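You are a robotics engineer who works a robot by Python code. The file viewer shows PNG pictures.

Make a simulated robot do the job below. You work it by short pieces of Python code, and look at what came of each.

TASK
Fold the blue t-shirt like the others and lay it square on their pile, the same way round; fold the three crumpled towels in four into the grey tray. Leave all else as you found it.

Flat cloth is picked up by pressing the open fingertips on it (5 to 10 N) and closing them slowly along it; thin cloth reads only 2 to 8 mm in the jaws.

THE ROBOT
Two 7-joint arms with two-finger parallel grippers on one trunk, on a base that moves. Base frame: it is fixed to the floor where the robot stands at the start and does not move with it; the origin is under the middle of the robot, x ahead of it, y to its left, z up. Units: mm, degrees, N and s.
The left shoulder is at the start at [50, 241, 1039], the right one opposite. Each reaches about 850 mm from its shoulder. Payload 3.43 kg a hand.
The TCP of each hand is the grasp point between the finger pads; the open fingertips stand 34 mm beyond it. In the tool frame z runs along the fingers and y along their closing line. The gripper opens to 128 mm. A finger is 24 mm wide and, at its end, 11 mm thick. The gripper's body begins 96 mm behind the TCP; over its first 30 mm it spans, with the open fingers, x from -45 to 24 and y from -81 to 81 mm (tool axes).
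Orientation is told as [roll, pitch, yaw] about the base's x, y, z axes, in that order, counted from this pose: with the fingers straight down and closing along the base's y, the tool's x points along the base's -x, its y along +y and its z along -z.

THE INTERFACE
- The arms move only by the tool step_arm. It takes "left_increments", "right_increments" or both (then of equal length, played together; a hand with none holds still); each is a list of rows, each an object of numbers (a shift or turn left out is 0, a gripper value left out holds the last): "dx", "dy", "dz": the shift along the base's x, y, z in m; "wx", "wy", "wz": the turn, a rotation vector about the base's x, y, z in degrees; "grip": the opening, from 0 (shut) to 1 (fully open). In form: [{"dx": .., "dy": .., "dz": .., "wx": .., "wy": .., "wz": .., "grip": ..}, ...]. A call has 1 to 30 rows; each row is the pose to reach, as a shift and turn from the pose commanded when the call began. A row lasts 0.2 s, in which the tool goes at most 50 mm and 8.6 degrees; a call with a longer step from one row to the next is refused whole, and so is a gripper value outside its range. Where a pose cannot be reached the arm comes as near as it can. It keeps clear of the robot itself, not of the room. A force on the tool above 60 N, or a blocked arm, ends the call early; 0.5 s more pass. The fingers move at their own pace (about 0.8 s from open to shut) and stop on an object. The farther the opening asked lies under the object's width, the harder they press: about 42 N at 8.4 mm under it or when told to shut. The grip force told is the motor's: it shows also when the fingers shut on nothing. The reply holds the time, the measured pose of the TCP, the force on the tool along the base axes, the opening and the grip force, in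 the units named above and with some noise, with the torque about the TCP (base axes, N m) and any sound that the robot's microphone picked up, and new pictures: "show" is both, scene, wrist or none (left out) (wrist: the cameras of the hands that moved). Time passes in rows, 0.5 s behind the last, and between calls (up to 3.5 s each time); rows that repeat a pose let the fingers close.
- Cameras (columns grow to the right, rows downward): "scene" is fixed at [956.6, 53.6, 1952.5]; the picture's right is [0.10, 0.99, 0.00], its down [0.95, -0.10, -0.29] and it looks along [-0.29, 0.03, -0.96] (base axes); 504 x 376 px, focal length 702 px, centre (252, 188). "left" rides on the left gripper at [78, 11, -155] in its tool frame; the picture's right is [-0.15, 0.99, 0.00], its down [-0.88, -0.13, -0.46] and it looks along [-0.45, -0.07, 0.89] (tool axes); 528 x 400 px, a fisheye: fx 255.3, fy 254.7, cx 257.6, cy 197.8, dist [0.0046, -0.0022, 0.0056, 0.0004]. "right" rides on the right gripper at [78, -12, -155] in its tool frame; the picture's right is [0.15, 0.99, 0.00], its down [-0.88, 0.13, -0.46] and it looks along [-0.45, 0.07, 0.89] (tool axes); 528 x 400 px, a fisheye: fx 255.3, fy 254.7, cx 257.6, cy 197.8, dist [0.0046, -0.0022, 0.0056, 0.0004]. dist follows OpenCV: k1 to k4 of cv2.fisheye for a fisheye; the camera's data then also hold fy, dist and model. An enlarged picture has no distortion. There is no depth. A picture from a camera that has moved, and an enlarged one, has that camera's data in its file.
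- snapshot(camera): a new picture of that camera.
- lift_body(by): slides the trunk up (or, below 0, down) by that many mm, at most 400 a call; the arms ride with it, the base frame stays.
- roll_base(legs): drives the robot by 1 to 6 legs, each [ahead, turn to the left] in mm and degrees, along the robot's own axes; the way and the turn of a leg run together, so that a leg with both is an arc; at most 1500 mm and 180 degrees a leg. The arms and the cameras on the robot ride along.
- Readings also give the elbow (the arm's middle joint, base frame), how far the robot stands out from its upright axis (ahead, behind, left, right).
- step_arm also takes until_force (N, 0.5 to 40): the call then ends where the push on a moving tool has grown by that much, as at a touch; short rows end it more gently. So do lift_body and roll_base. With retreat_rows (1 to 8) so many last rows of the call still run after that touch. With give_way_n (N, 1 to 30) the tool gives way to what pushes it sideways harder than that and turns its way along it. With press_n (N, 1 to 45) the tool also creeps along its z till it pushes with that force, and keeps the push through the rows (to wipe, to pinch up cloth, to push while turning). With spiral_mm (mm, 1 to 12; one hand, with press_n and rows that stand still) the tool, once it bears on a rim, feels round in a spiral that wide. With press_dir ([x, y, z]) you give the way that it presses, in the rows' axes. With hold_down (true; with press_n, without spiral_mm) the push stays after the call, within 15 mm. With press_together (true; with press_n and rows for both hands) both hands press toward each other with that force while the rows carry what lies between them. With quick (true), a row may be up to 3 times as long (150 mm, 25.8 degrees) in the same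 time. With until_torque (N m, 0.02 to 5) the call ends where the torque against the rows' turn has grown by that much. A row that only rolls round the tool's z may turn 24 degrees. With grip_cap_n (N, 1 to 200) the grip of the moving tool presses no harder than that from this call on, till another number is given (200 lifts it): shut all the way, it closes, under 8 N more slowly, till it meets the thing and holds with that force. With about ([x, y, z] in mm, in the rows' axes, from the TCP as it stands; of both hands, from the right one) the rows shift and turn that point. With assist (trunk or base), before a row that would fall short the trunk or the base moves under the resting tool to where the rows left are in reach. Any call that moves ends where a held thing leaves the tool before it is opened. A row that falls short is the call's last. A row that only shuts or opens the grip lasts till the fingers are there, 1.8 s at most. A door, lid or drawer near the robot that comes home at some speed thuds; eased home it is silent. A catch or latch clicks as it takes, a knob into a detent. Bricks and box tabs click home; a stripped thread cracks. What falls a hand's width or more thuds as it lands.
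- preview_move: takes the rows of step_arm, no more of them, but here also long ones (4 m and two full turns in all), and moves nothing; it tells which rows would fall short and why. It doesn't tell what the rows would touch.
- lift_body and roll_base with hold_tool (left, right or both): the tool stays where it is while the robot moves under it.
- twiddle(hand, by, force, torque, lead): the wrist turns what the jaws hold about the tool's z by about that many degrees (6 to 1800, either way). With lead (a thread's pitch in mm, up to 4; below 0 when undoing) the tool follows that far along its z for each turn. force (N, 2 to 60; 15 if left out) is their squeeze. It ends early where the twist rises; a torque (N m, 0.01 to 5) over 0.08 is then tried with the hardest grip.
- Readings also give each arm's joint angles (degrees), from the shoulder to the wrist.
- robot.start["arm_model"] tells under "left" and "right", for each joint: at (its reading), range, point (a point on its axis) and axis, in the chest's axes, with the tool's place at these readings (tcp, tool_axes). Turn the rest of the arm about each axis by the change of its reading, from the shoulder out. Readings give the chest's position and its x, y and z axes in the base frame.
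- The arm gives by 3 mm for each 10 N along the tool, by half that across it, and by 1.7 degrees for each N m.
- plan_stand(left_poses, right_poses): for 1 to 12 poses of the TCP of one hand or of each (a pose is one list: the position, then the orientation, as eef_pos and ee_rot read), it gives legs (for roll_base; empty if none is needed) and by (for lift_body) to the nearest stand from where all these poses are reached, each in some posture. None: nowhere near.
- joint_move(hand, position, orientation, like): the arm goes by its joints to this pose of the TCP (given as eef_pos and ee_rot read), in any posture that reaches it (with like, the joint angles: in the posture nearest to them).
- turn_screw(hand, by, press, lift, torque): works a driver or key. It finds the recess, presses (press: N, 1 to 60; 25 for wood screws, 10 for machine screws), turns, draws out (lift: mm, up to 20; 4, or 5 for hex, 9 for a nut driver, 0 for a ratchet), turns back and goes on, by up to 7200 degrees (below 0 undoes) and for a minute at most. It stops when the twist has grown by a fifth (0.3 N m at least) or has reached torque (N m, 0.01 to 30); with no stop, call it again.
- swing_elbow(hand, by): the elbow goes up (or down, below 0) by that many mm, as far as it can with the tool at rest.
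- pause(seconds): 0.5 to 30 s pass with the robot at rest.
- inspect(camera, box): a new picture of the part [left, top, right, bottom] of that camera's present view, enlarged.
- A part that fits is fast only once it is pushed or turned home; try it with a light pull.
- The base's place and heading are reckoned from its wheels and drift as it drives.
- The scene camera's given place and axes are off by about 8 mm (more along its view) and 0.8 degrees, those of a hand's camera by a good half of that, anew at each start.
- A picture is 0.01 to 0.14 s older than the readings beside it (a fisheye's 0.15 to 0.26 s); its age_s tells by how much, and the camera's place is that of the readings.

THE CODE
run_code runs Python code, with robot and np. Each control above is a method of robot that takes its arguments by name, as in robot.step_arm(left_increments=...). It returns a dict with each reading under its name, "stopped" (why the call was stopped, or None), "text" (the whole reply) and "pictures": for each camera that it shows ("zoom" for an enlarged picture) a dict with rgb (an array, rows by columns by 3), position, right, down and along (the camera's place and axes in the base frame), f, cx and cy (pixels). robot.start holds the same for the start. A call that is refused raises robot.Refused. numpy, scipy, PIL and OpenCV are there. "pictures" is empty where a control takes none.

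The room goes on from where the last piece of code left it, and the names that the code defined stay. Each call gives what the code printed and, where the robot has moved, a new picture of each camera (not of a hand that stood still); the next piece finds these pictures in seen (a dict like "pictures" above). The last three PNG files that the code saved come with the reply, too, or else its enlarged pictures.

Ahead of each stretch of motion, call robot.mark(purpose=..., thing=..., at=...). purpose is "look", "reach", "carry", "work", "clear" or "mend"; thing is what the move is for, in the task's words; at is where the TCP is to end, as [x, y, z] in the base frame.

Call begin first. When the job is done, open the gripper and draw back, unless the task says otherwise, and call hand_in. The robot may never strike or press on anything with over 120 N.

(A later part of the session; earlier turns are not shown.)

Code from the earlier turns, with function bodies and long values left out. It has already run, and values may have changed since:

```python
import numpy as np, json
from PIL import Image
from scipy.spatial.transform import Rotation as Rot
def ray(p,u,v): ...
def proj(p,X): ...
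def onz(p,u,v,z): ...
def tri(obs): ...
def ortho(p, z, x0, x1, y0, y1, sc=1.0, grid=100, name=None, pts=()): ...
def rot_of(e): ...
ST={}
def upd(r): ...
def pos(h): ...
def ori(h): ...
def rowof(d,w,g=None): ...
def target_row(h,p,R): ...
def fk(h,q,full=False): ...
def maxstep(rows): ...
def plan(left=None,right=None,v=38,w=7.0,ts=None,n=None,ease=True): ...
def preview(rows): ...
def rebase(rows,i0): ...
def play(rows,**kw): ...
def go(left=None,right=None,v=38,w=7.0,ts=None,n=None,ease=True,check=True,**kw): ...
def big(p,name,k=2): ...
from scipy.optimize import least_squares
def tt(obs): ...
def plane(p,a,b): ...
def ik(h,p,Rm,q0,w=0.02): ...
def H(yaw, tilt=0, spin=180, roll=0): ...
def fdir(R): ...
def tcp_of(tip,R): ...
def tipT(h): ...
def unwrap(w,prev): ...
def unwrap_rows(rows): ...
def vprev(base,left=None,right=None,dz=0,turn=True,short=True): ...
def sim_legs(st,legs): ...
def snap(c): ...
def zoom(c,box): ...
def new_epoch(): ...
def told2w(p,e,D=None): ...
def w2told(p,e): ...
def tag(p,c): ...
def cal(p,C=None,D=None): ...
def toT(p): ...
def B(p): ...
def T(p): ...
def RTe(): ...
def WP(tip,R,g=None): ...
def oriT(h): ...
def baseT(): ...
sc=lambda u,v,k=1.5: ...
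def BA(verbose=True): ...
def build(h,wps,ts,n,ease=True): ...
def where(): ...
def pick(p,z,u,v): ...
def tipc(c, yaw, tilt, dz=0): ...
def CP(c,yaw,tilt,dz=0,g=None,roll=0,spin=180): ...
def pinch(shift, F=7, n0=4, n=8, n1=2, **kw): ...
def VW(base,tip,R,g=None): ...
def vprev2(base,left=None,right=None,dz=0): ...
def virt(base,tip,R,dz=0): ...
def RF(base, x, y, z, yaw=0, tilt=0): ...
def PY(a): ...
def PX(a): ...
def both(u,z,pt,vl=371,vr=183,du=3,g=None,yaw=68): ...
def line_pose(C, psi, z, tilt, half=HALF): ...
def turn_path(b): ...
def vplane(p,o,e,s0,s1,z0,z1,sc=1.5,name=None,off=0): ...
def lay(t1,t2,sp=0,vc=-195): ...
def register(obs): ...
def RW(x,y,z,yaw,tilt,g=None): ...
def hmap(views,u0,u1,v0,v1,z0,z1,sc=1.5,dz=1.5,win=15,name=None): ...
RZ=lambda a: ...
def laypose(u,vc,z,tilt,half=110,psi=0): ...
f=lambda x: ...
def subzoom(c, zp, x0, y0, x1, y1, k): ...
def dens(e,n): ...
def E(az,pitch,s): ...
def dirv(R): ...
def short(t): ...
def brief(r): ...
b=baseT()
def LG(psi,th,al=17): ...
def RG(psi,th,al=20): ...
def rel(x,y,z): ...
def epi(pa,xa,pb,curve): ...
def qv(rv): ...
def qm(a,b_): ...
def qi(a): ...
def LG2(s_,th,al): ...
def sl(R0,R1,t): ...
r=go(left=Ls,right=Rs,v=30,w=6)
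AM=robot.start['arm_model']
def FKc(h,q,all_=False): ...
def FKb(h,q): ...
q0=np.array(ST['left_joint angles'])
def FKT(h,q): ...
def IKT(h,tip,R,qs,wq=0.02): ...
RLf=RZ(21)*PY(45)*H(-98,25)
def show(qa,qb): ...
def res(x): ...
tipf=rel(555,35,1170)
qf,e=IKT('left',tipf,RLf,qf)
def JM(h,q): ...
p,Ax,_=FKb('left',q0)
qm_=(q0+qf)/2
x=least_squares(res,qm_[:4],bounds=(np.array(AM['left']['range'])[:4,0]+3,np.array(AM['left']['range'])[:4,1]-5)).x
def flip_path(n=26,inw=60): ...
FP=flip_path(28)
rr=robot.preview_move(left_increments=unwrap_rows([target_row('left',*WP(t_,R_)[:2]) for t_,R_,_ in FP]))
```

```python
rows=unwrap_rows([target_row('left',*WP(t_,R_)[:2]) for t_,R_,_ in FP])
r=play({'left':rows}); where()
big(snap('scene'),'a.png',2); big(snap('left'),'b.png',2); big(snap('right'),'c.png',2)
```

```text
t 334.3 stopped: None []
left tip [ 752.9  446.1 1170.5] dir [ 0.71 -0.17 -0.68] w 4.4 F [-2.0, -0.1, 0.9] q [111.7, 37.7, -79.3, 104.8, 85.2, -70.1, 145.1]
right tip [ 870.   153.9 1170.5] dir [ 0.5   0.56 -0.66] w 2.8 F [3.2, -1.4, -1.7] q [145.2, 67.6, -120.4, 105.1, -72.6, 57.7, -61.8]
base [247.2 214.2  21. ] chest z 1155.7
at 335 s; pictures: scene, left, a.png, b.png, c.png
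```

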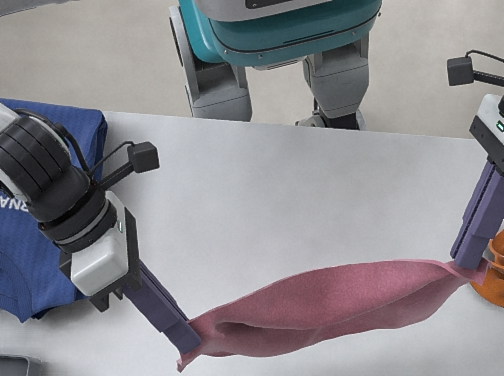

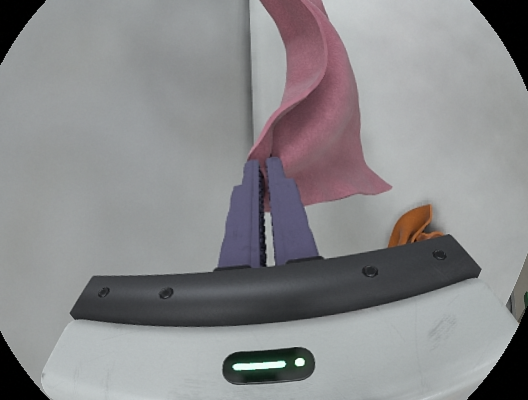

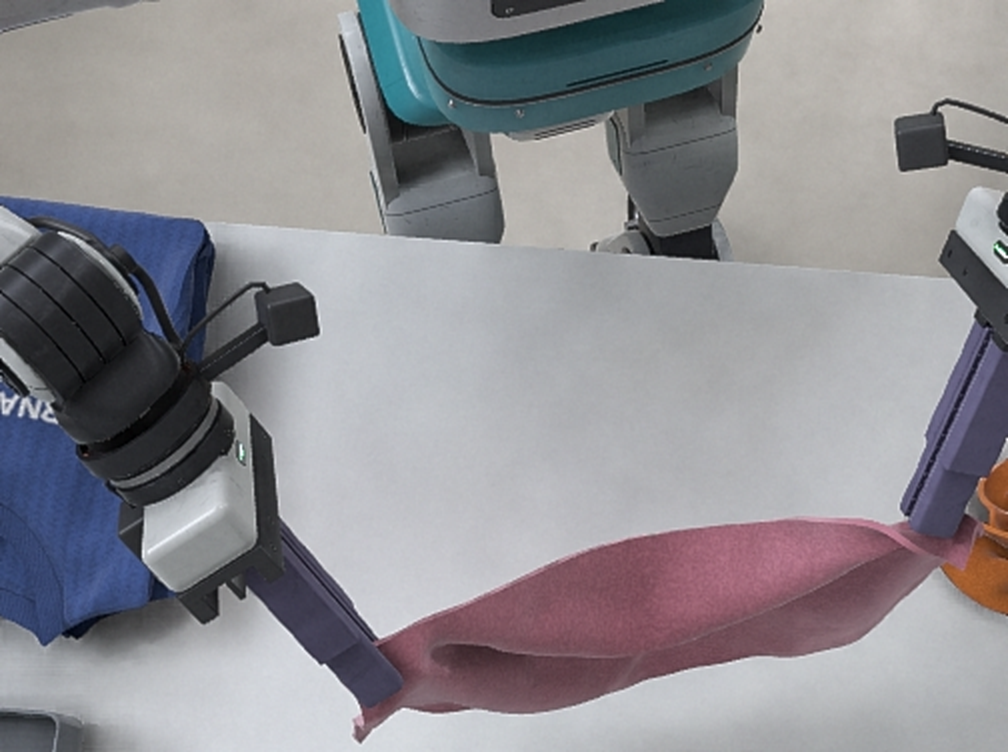

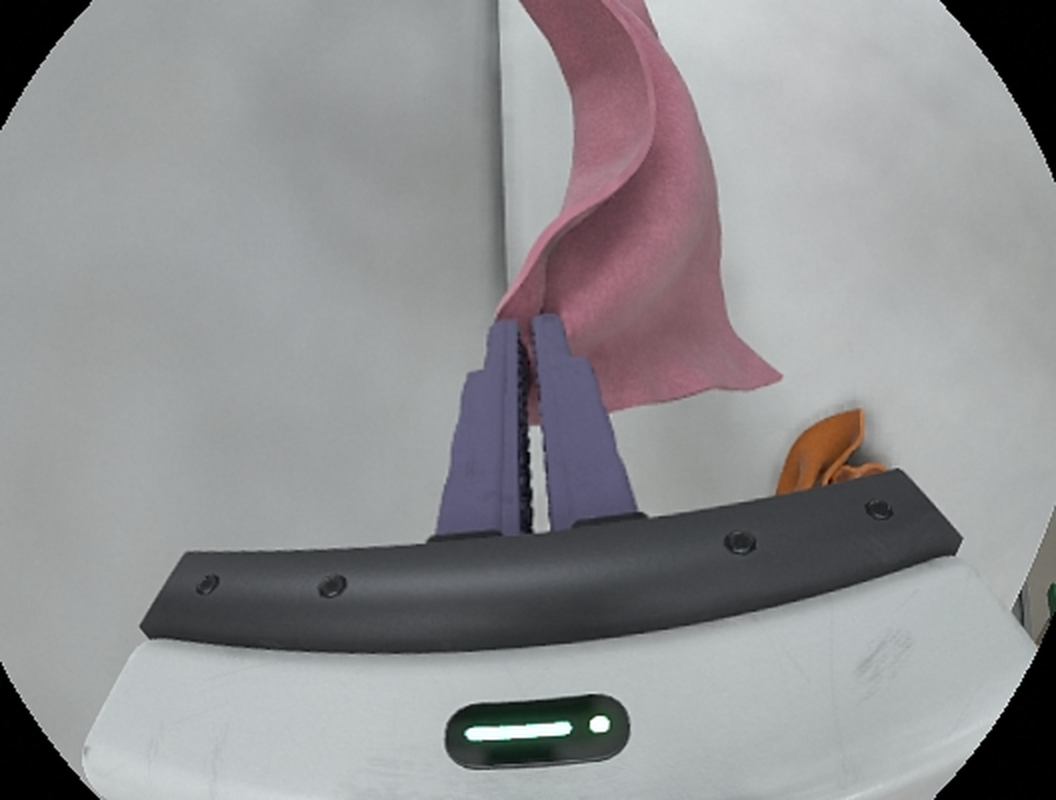

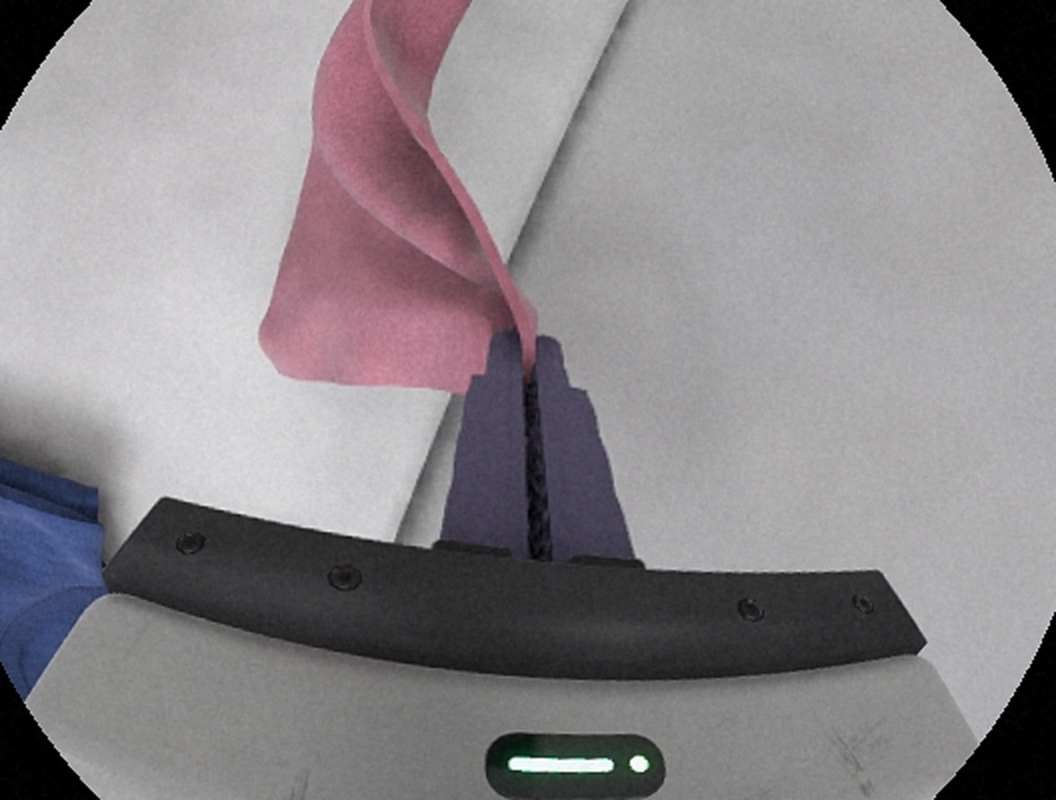

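```python
def LG3(th,al=25,s_=-95): return RZ(21)*PY(th)*H(s_,al)
yl,yr=60,-318
pl=[(530,1150,42),(520,1095,38),(560,1045,34),(640,985,32),(715,935,32),(755,908,33)]
robot.mark(purpose='work',thing='pink towel: first fold, long edge onto long edge',at=[round(float(x)) for x in B(tcp_of(rel(575,yr,818),RG(21,45)))])
Ls=[WP(rel(x,yl,z),LG3(th)) for x,z,th in pl]; Rs=[WP(rel(x,yr,z),RG(21,th)) for x,z,th in pl]
r=go(left=Ls,right=Rs,v=26)
where()
def relpic(p):
    q=toT(p); Rb=Rot.from_euler('z',b[2],degrees=True).inv(); q=dict(q)
    q['position']=Rb.apply(q['position']-[b[0],b[1],0])
    for k_ in('right','down','along'): q[k_]=Rb.apply(q[k_])
    return q
big(snap('scene'),'a.png',2); Lp=snap('left'); Rp=snap('right')
Image.fromarray(np.hstack([Lp['rgb'],Rp['rgb']])).resize((1584,600),Image.LANCZOS).save('b.png')
a=[ortho(relpic(p_),804,450,800,-420,180,1.6,50) for p_ in (Lp,Rp)]; Image.fromarray(np.vstack(a)).save('c.png')
```

```text
t 340.3 stopped: None []
left tip [929.9 540.8 906.9] dir [ 0.58 -0.22 -0.78] w 4.4 F [0.0, -0.2, -0.1] q [83.6, 14.5, -82.8, 42.9, 92.6, -52.1, 102.1]
right tip [1066.4  186.6  908.9] dir [ 0.36  0.5  -0.79] w 2.8 F [2.3, -3.1, -0.9] q [92.8, 34.4, -109.1, 38.5, -50.2, 49.7, -104.3]
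base [247.2 214.2  21. ] chest z 1157.0
at 340 s; pictures: scene, right, left, a.png, b.png, c.png
```

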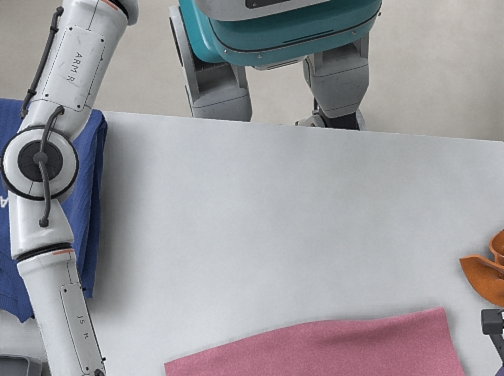

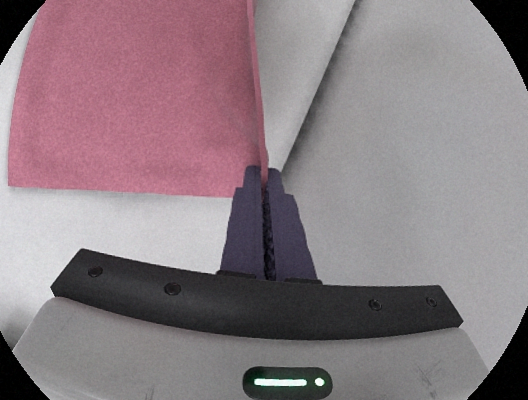

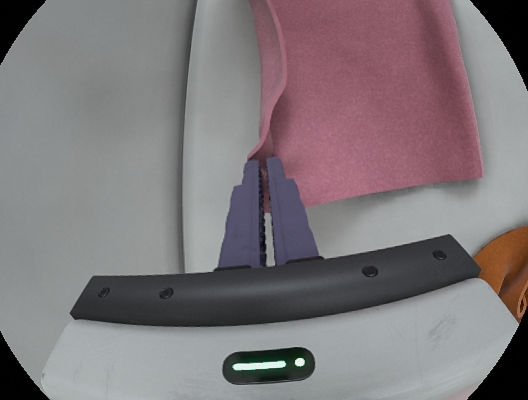

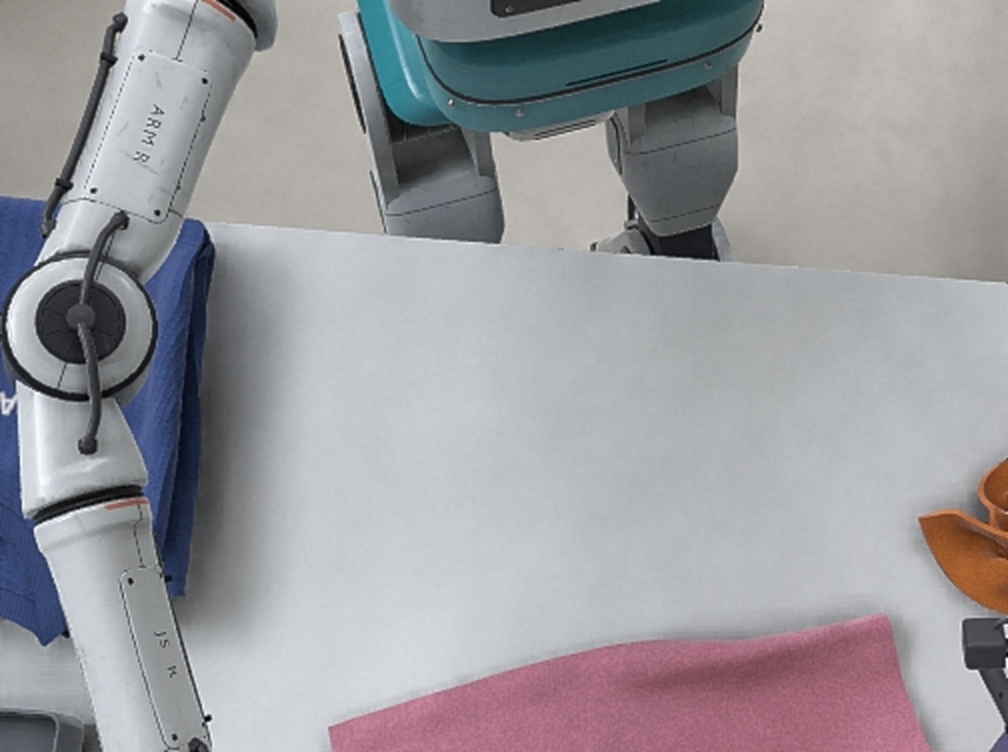

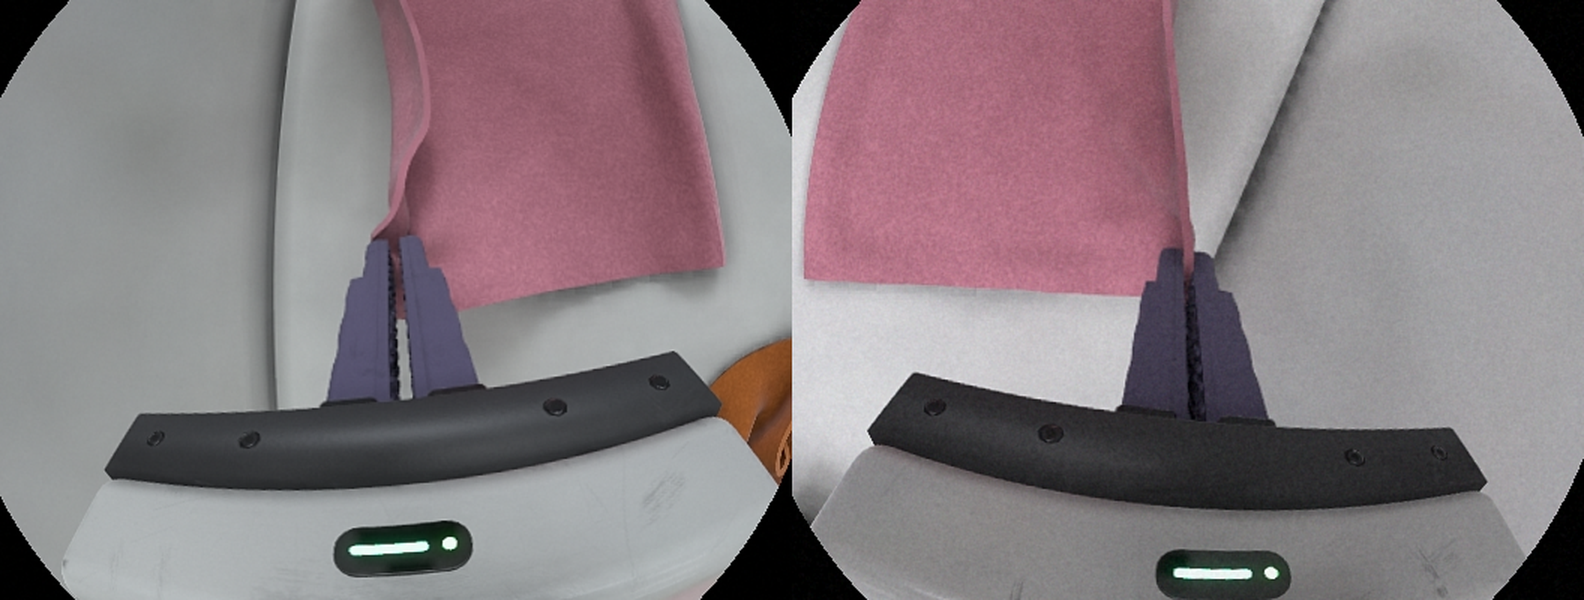

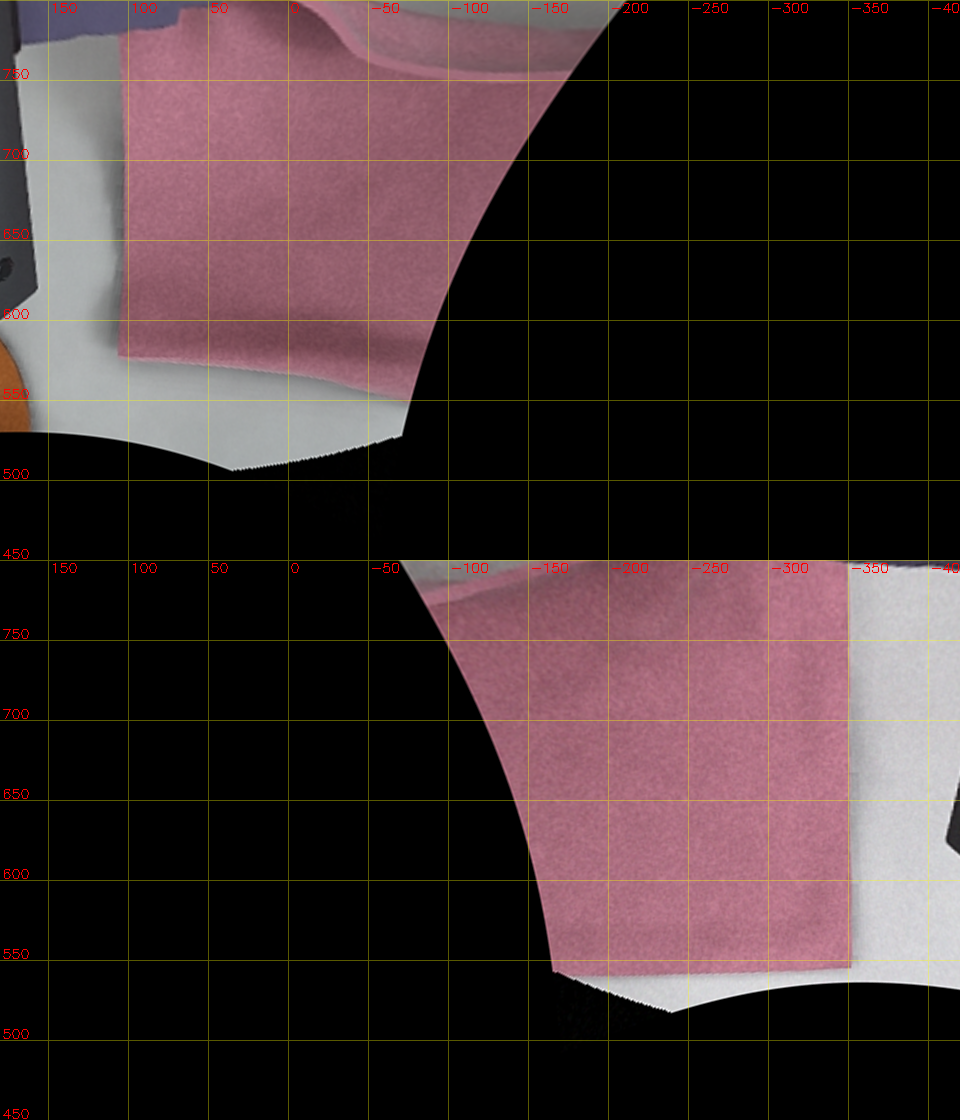

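```python
z=zoom('left',[400,100,528,228]); big(z,'a.png',1.5); LZ=z
s=zoom('scene',[300,270,480,376]); big(s,'b.png',1.9); SZ=s
ortho(relpic(snap('scene')),804,450,700,-420,180,1.8,50,'c.png')
```

```text
at 340 s; pictures: a.png, b.png, c.png
```

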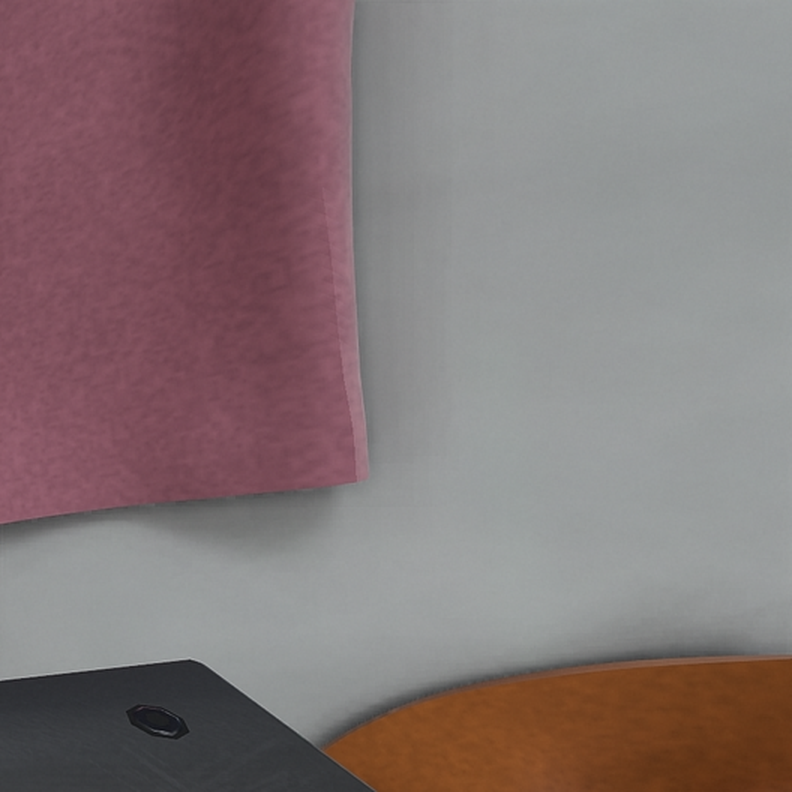

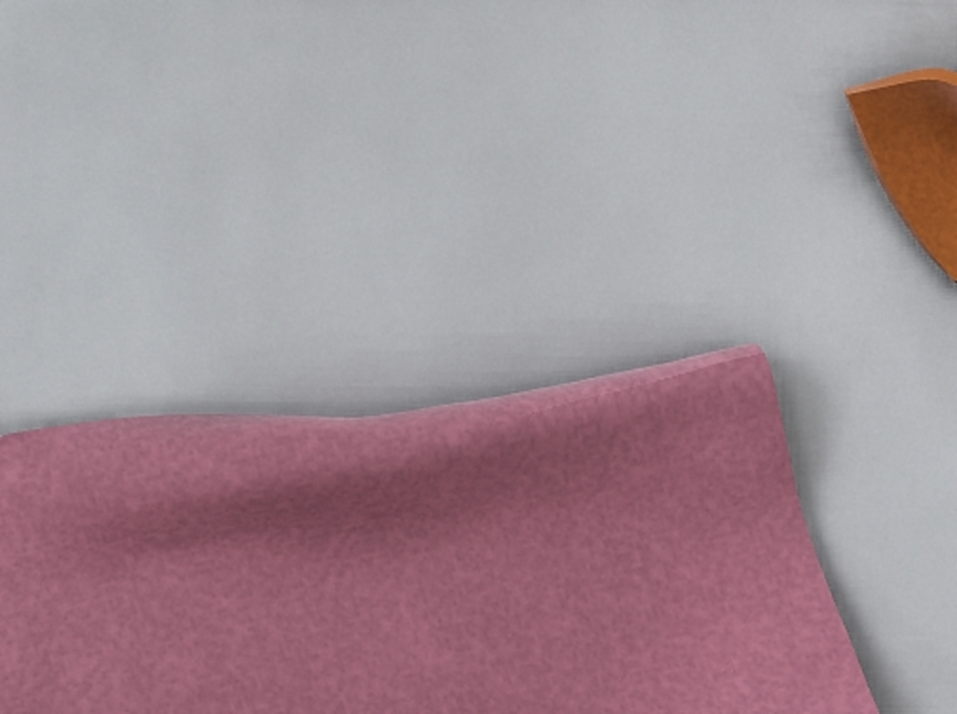

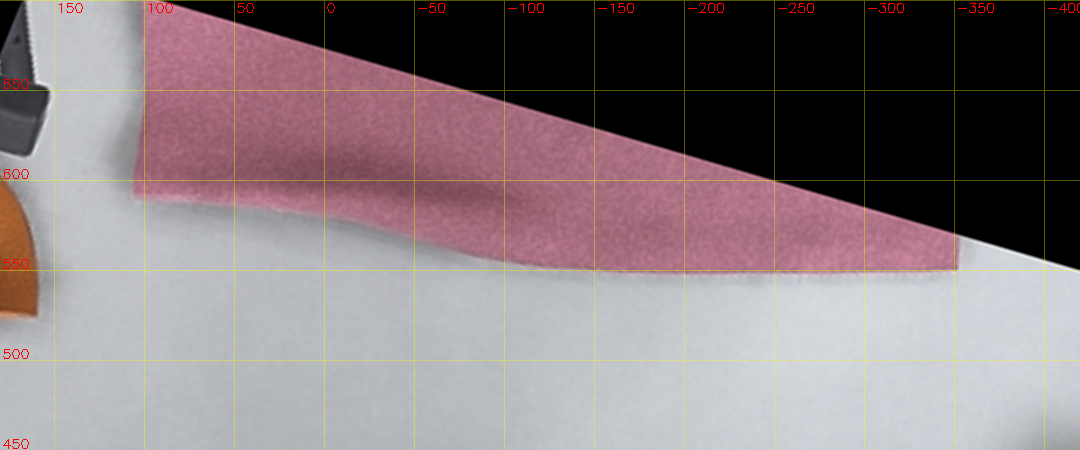

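```python
robot.mark(purpose='mend',thing='pink towel: free the tucked lower edge',at=[round(float(x)) for x in B(tcp_of(rel(615,yr,1062),RG(21,36)))])
pl=[(700,960,32),(650,1020,33),(615,1062,36)]
Ls=[WP(rel(x,yl+4,z+dz),LG3(th)) for (x,z,th),dz in zip(pl,(0,0,0))]; Rs=[WP(rel(x,yr,z),RG(21,th)) for x,z,th in pl]
r=go(left=Ls,right=Rs,v=26)
where()
def look2(x0=450,x1=800):
    global Lp,Rp
    big(snap('scene'),'a.png',2); Lp=snap('left'); Rp=snap('right')
    Image.fromarray(np.hstack([Lp['rgb'],Rp['rgb']])).resize((1584,600),Image.LANCZOS).save('b.png')
    a=[ortho(relpic(p_),804,x0,x1,-420,180,1.6,50) for p_ in (Lp,Rp)]; Image.fromarray(np.vstack(a)).save('c.png')
look2()
```

```text
t 342.9 stopped: None []
left tip [ 798.6  494.4 1062.2] dir [ 0.62 -0.21 -0.75] w 4.4 F [-0.4, 0.4, 1.0] q [100.0, 38.3, -84.2, 94.4, 85.9, -62.0, 136.2]
right tip [ 935.2  137.7 1061.6] dir [ 0.38  0.52 -0.76] w 2.8 F [3.2, -2.4, -1.2] q [127.6, 62.1, -121.5, 89.1, -65.2, 53.4, -76.7]
base [247.2 214.2  21. ] chest z 1157.5
at 344 s; pictures: scene, right, left, a.png, b.png, c.png
```

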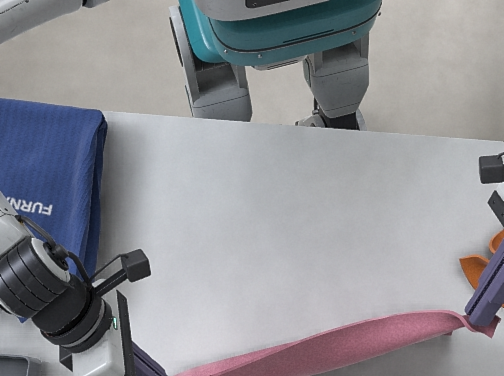

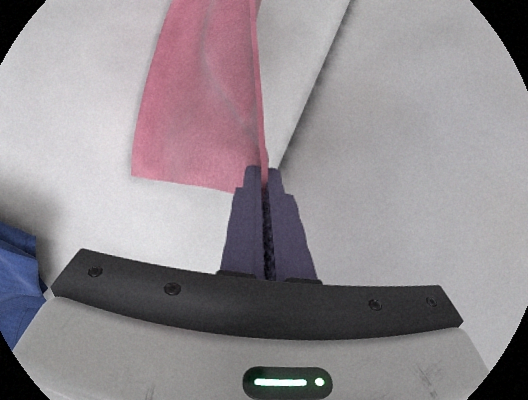

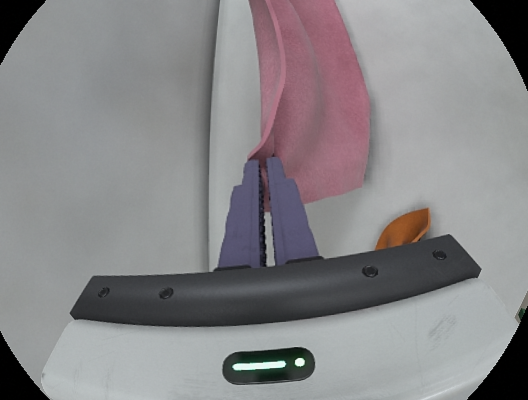

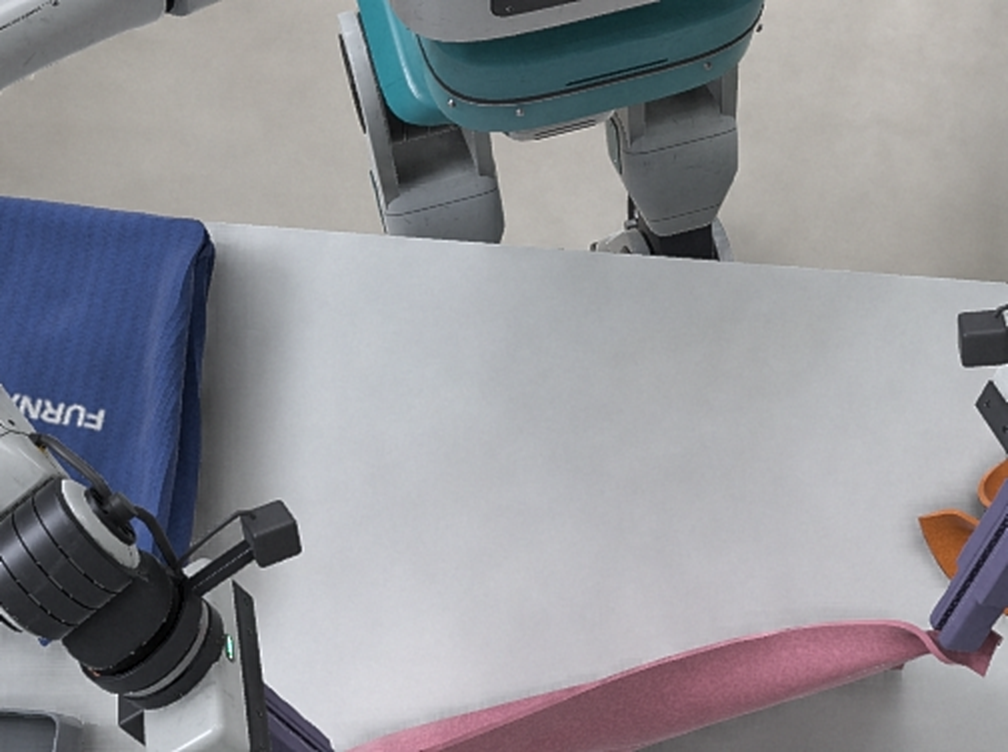

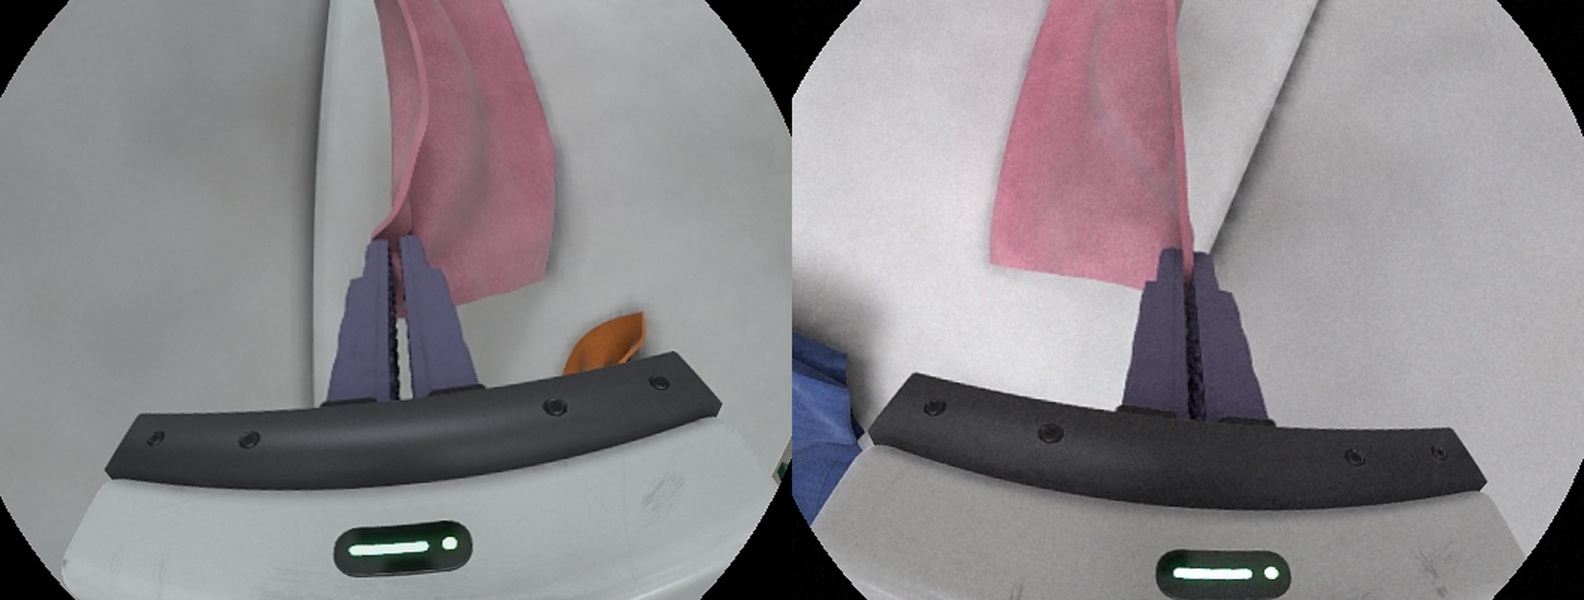

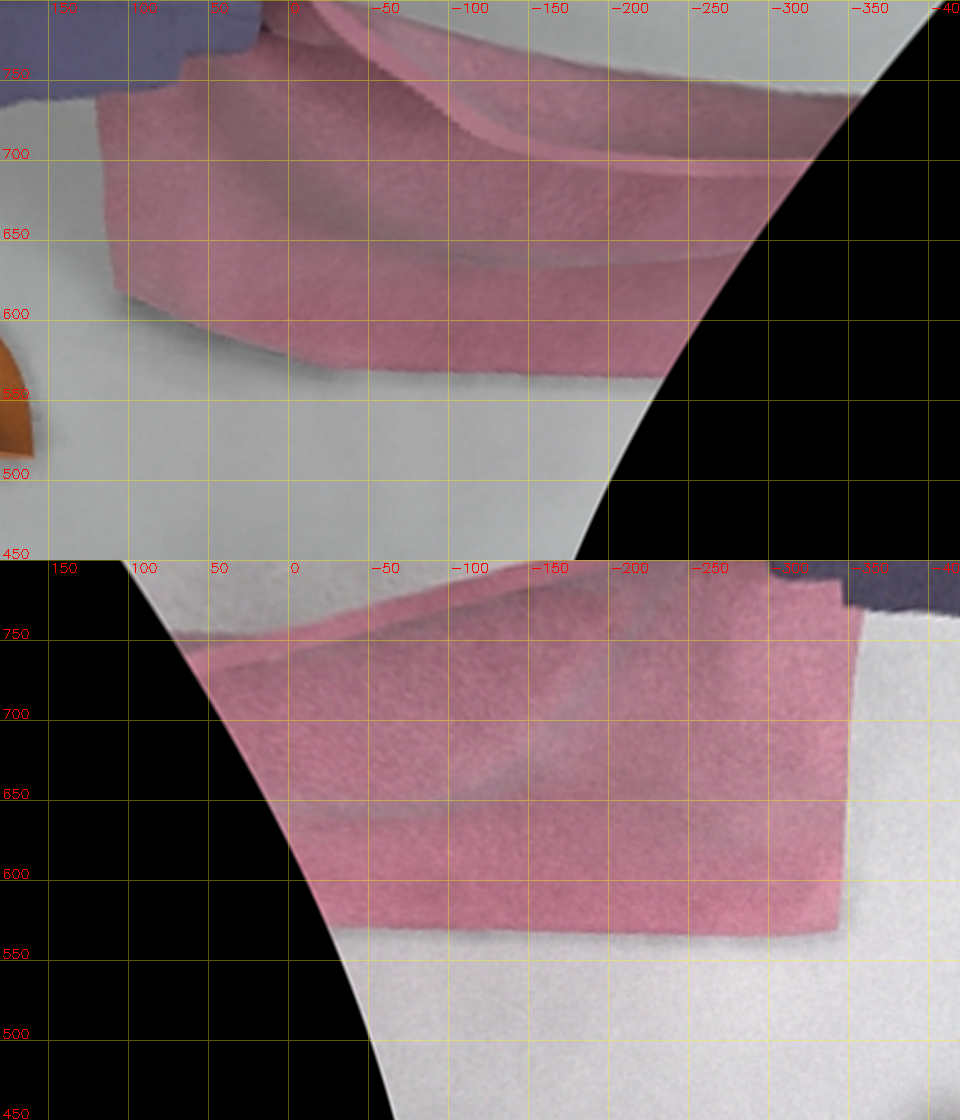

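```python
pl=[(590,1100,38),(530,1108,41),(500,1092,41),(520,1070,40),(565,1062,37),(610,1045,34),(665,1000,32)]
Ls=[WP(rel(x-8,yl+4,z-10),LG3(th)) for x,z,th in pl]; Rs=[WP(rel(x,yr,z),RG(21,th)) for x,z,th in pl]
r=go(left=Ls,right=Rs,v=18)
where(); look2()
```

```text
t 349.0 stopped: None []
left tip [837.3 509.1 990. ] dir [ 0.57 -0.23 -0.79] w 4.4 F [0.2, -1.3, 1.2] q [93.1, 32.7, -86.6, 81.1, 87.9, -57.7, 127.5]
right tip [ 982.1  156.4 1000.1] dir [ 0.35  0.5  -0.79] w 2.8 F [3.1, -1.4, -0.5] q [115.1, 52.8, -120.0, 74.9, -59.8, 49.4, -83.9]
base [247.2 214.2  21. ] chest z 1158.5
at 350 s; pictures: scene, right, left, a.png, b.png, c.png
```

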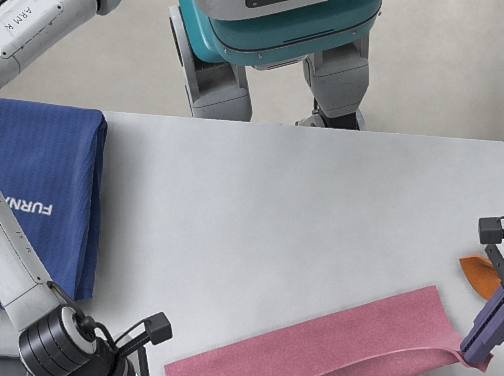

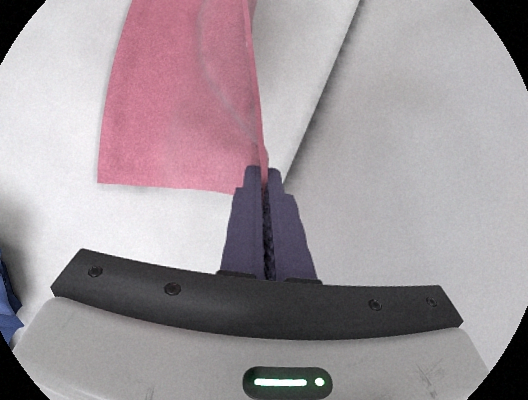

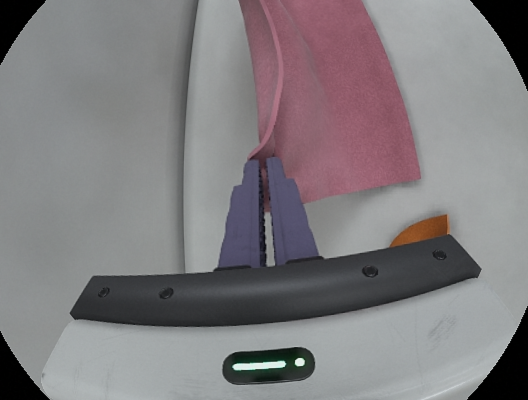

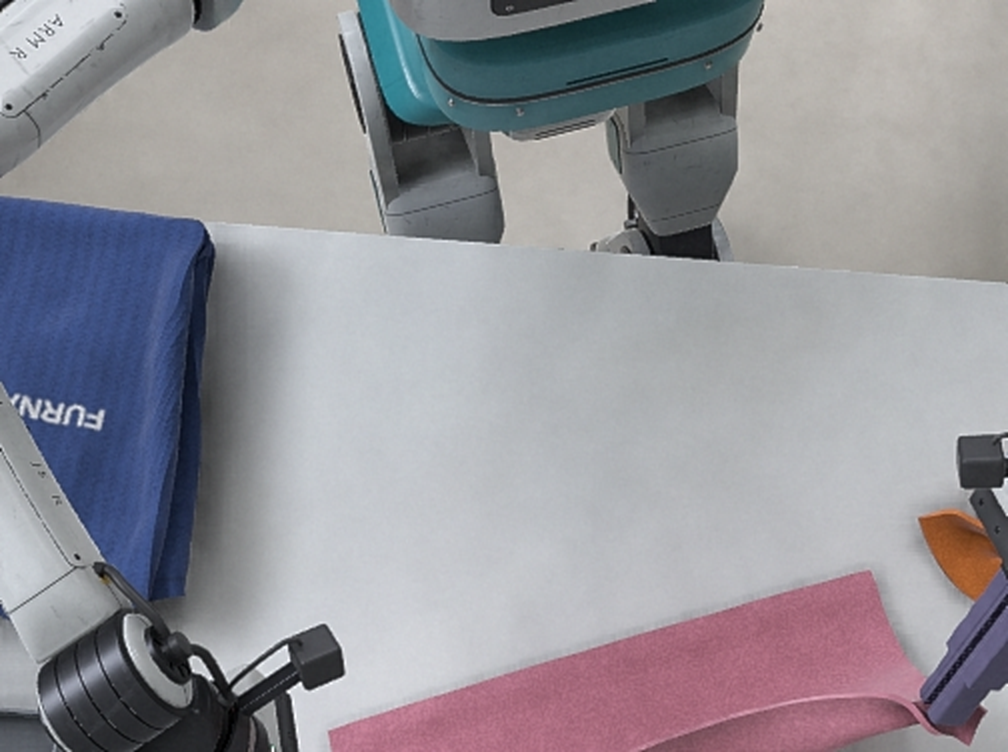

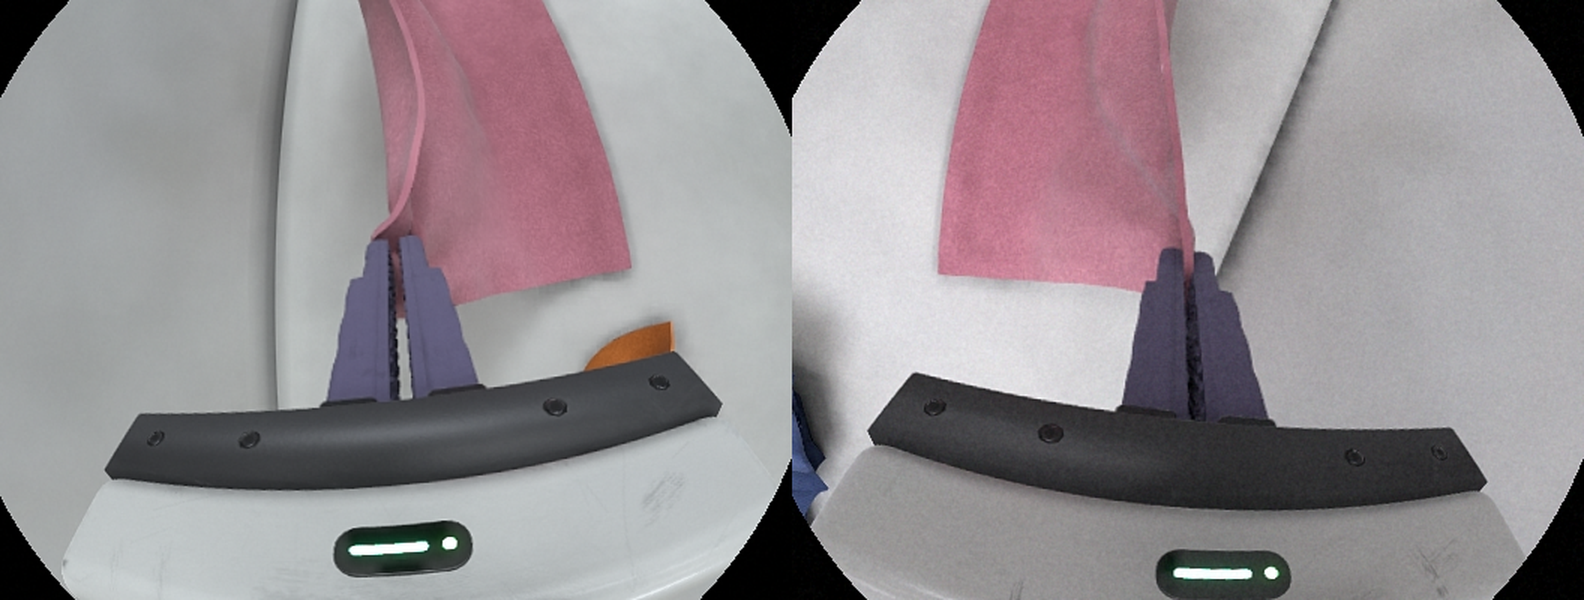

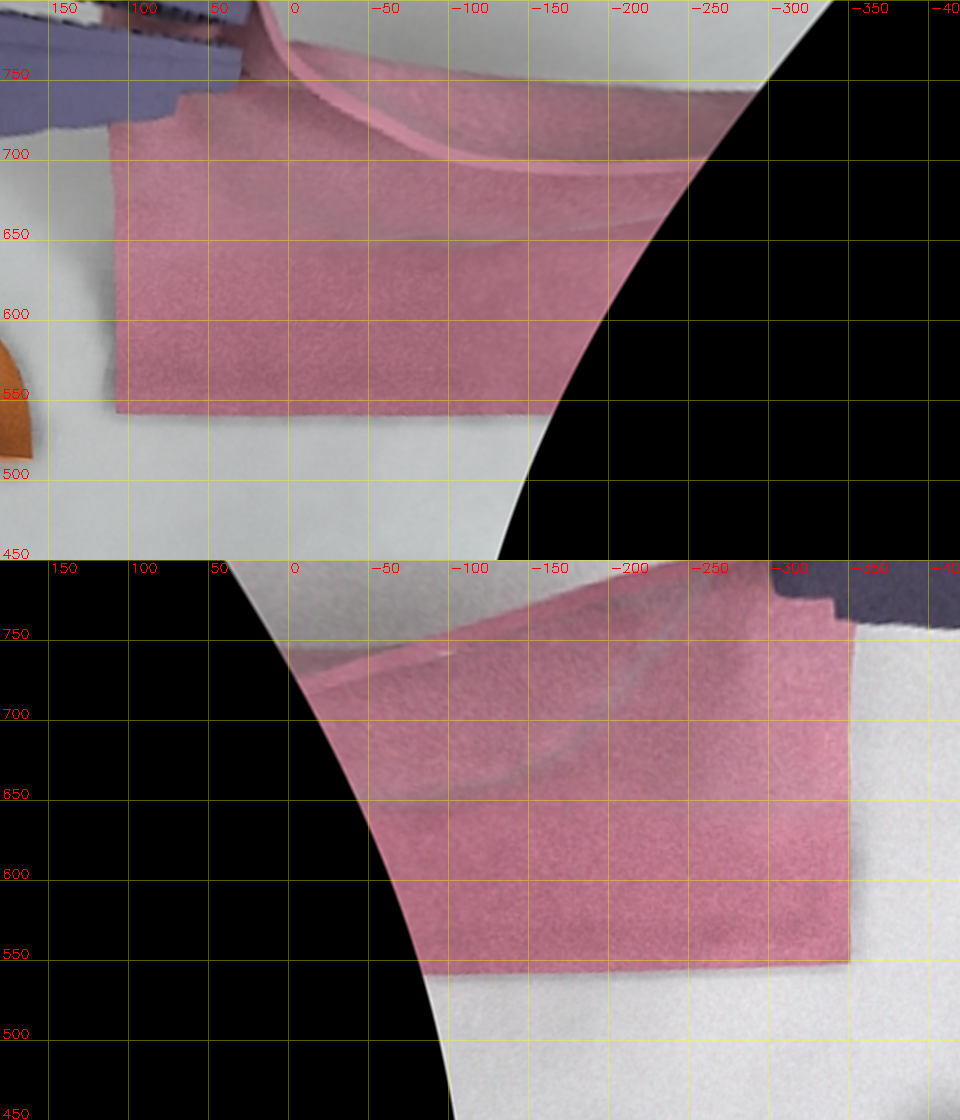

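```python
robot.mark(purpose='work',thing='pink towel: first fold, long edge onto long edge',at=[round(float(x)) for x in B(tcp_of(rel(575,-330,824),RG(21,44)))])
Ls=[WP(rel(x,y,z),LG3(th)) for x,y,z,th in [(700,68,945,32),(705,70,915,33),(660,72,905,36),(615,73,868,40),(588,74,832,43)]]
Rs=[WP(rel(x,y,z),RG(21,th)) for x,y,z,th in [(708,-322,955,32),(712,-325,925,33),(660,-328,915,36),(608,-330,875,40),(577,-330,832,43)]]
r=go(left=Ls,right=Rs,v=22)
where(); look2(480,760)
```

```text
t 353.4 stopped: None []
left tip [770.2 493.6 832.1] dir [ 0.7  -0.18 -0.69] w 4.4 F [-3.1, -1.5, 1.9] q [72.3, 43.9, -93.6, 104.5, 41.6, -39.2, 155.9]
right tip [903.5 113.  831.5] dir [ 0.47  0.54 -0.69] w 2.8 F [2.9, -2.8, -1.9] q [95.2, 72.1, -122.4, 100.8, -96.5, 16.7, -66.6]
base [247.2 214.2  21. ] chest z 1158.5
at 353 s; pictures: scene, right, left, a.png, b.png, c.png
```

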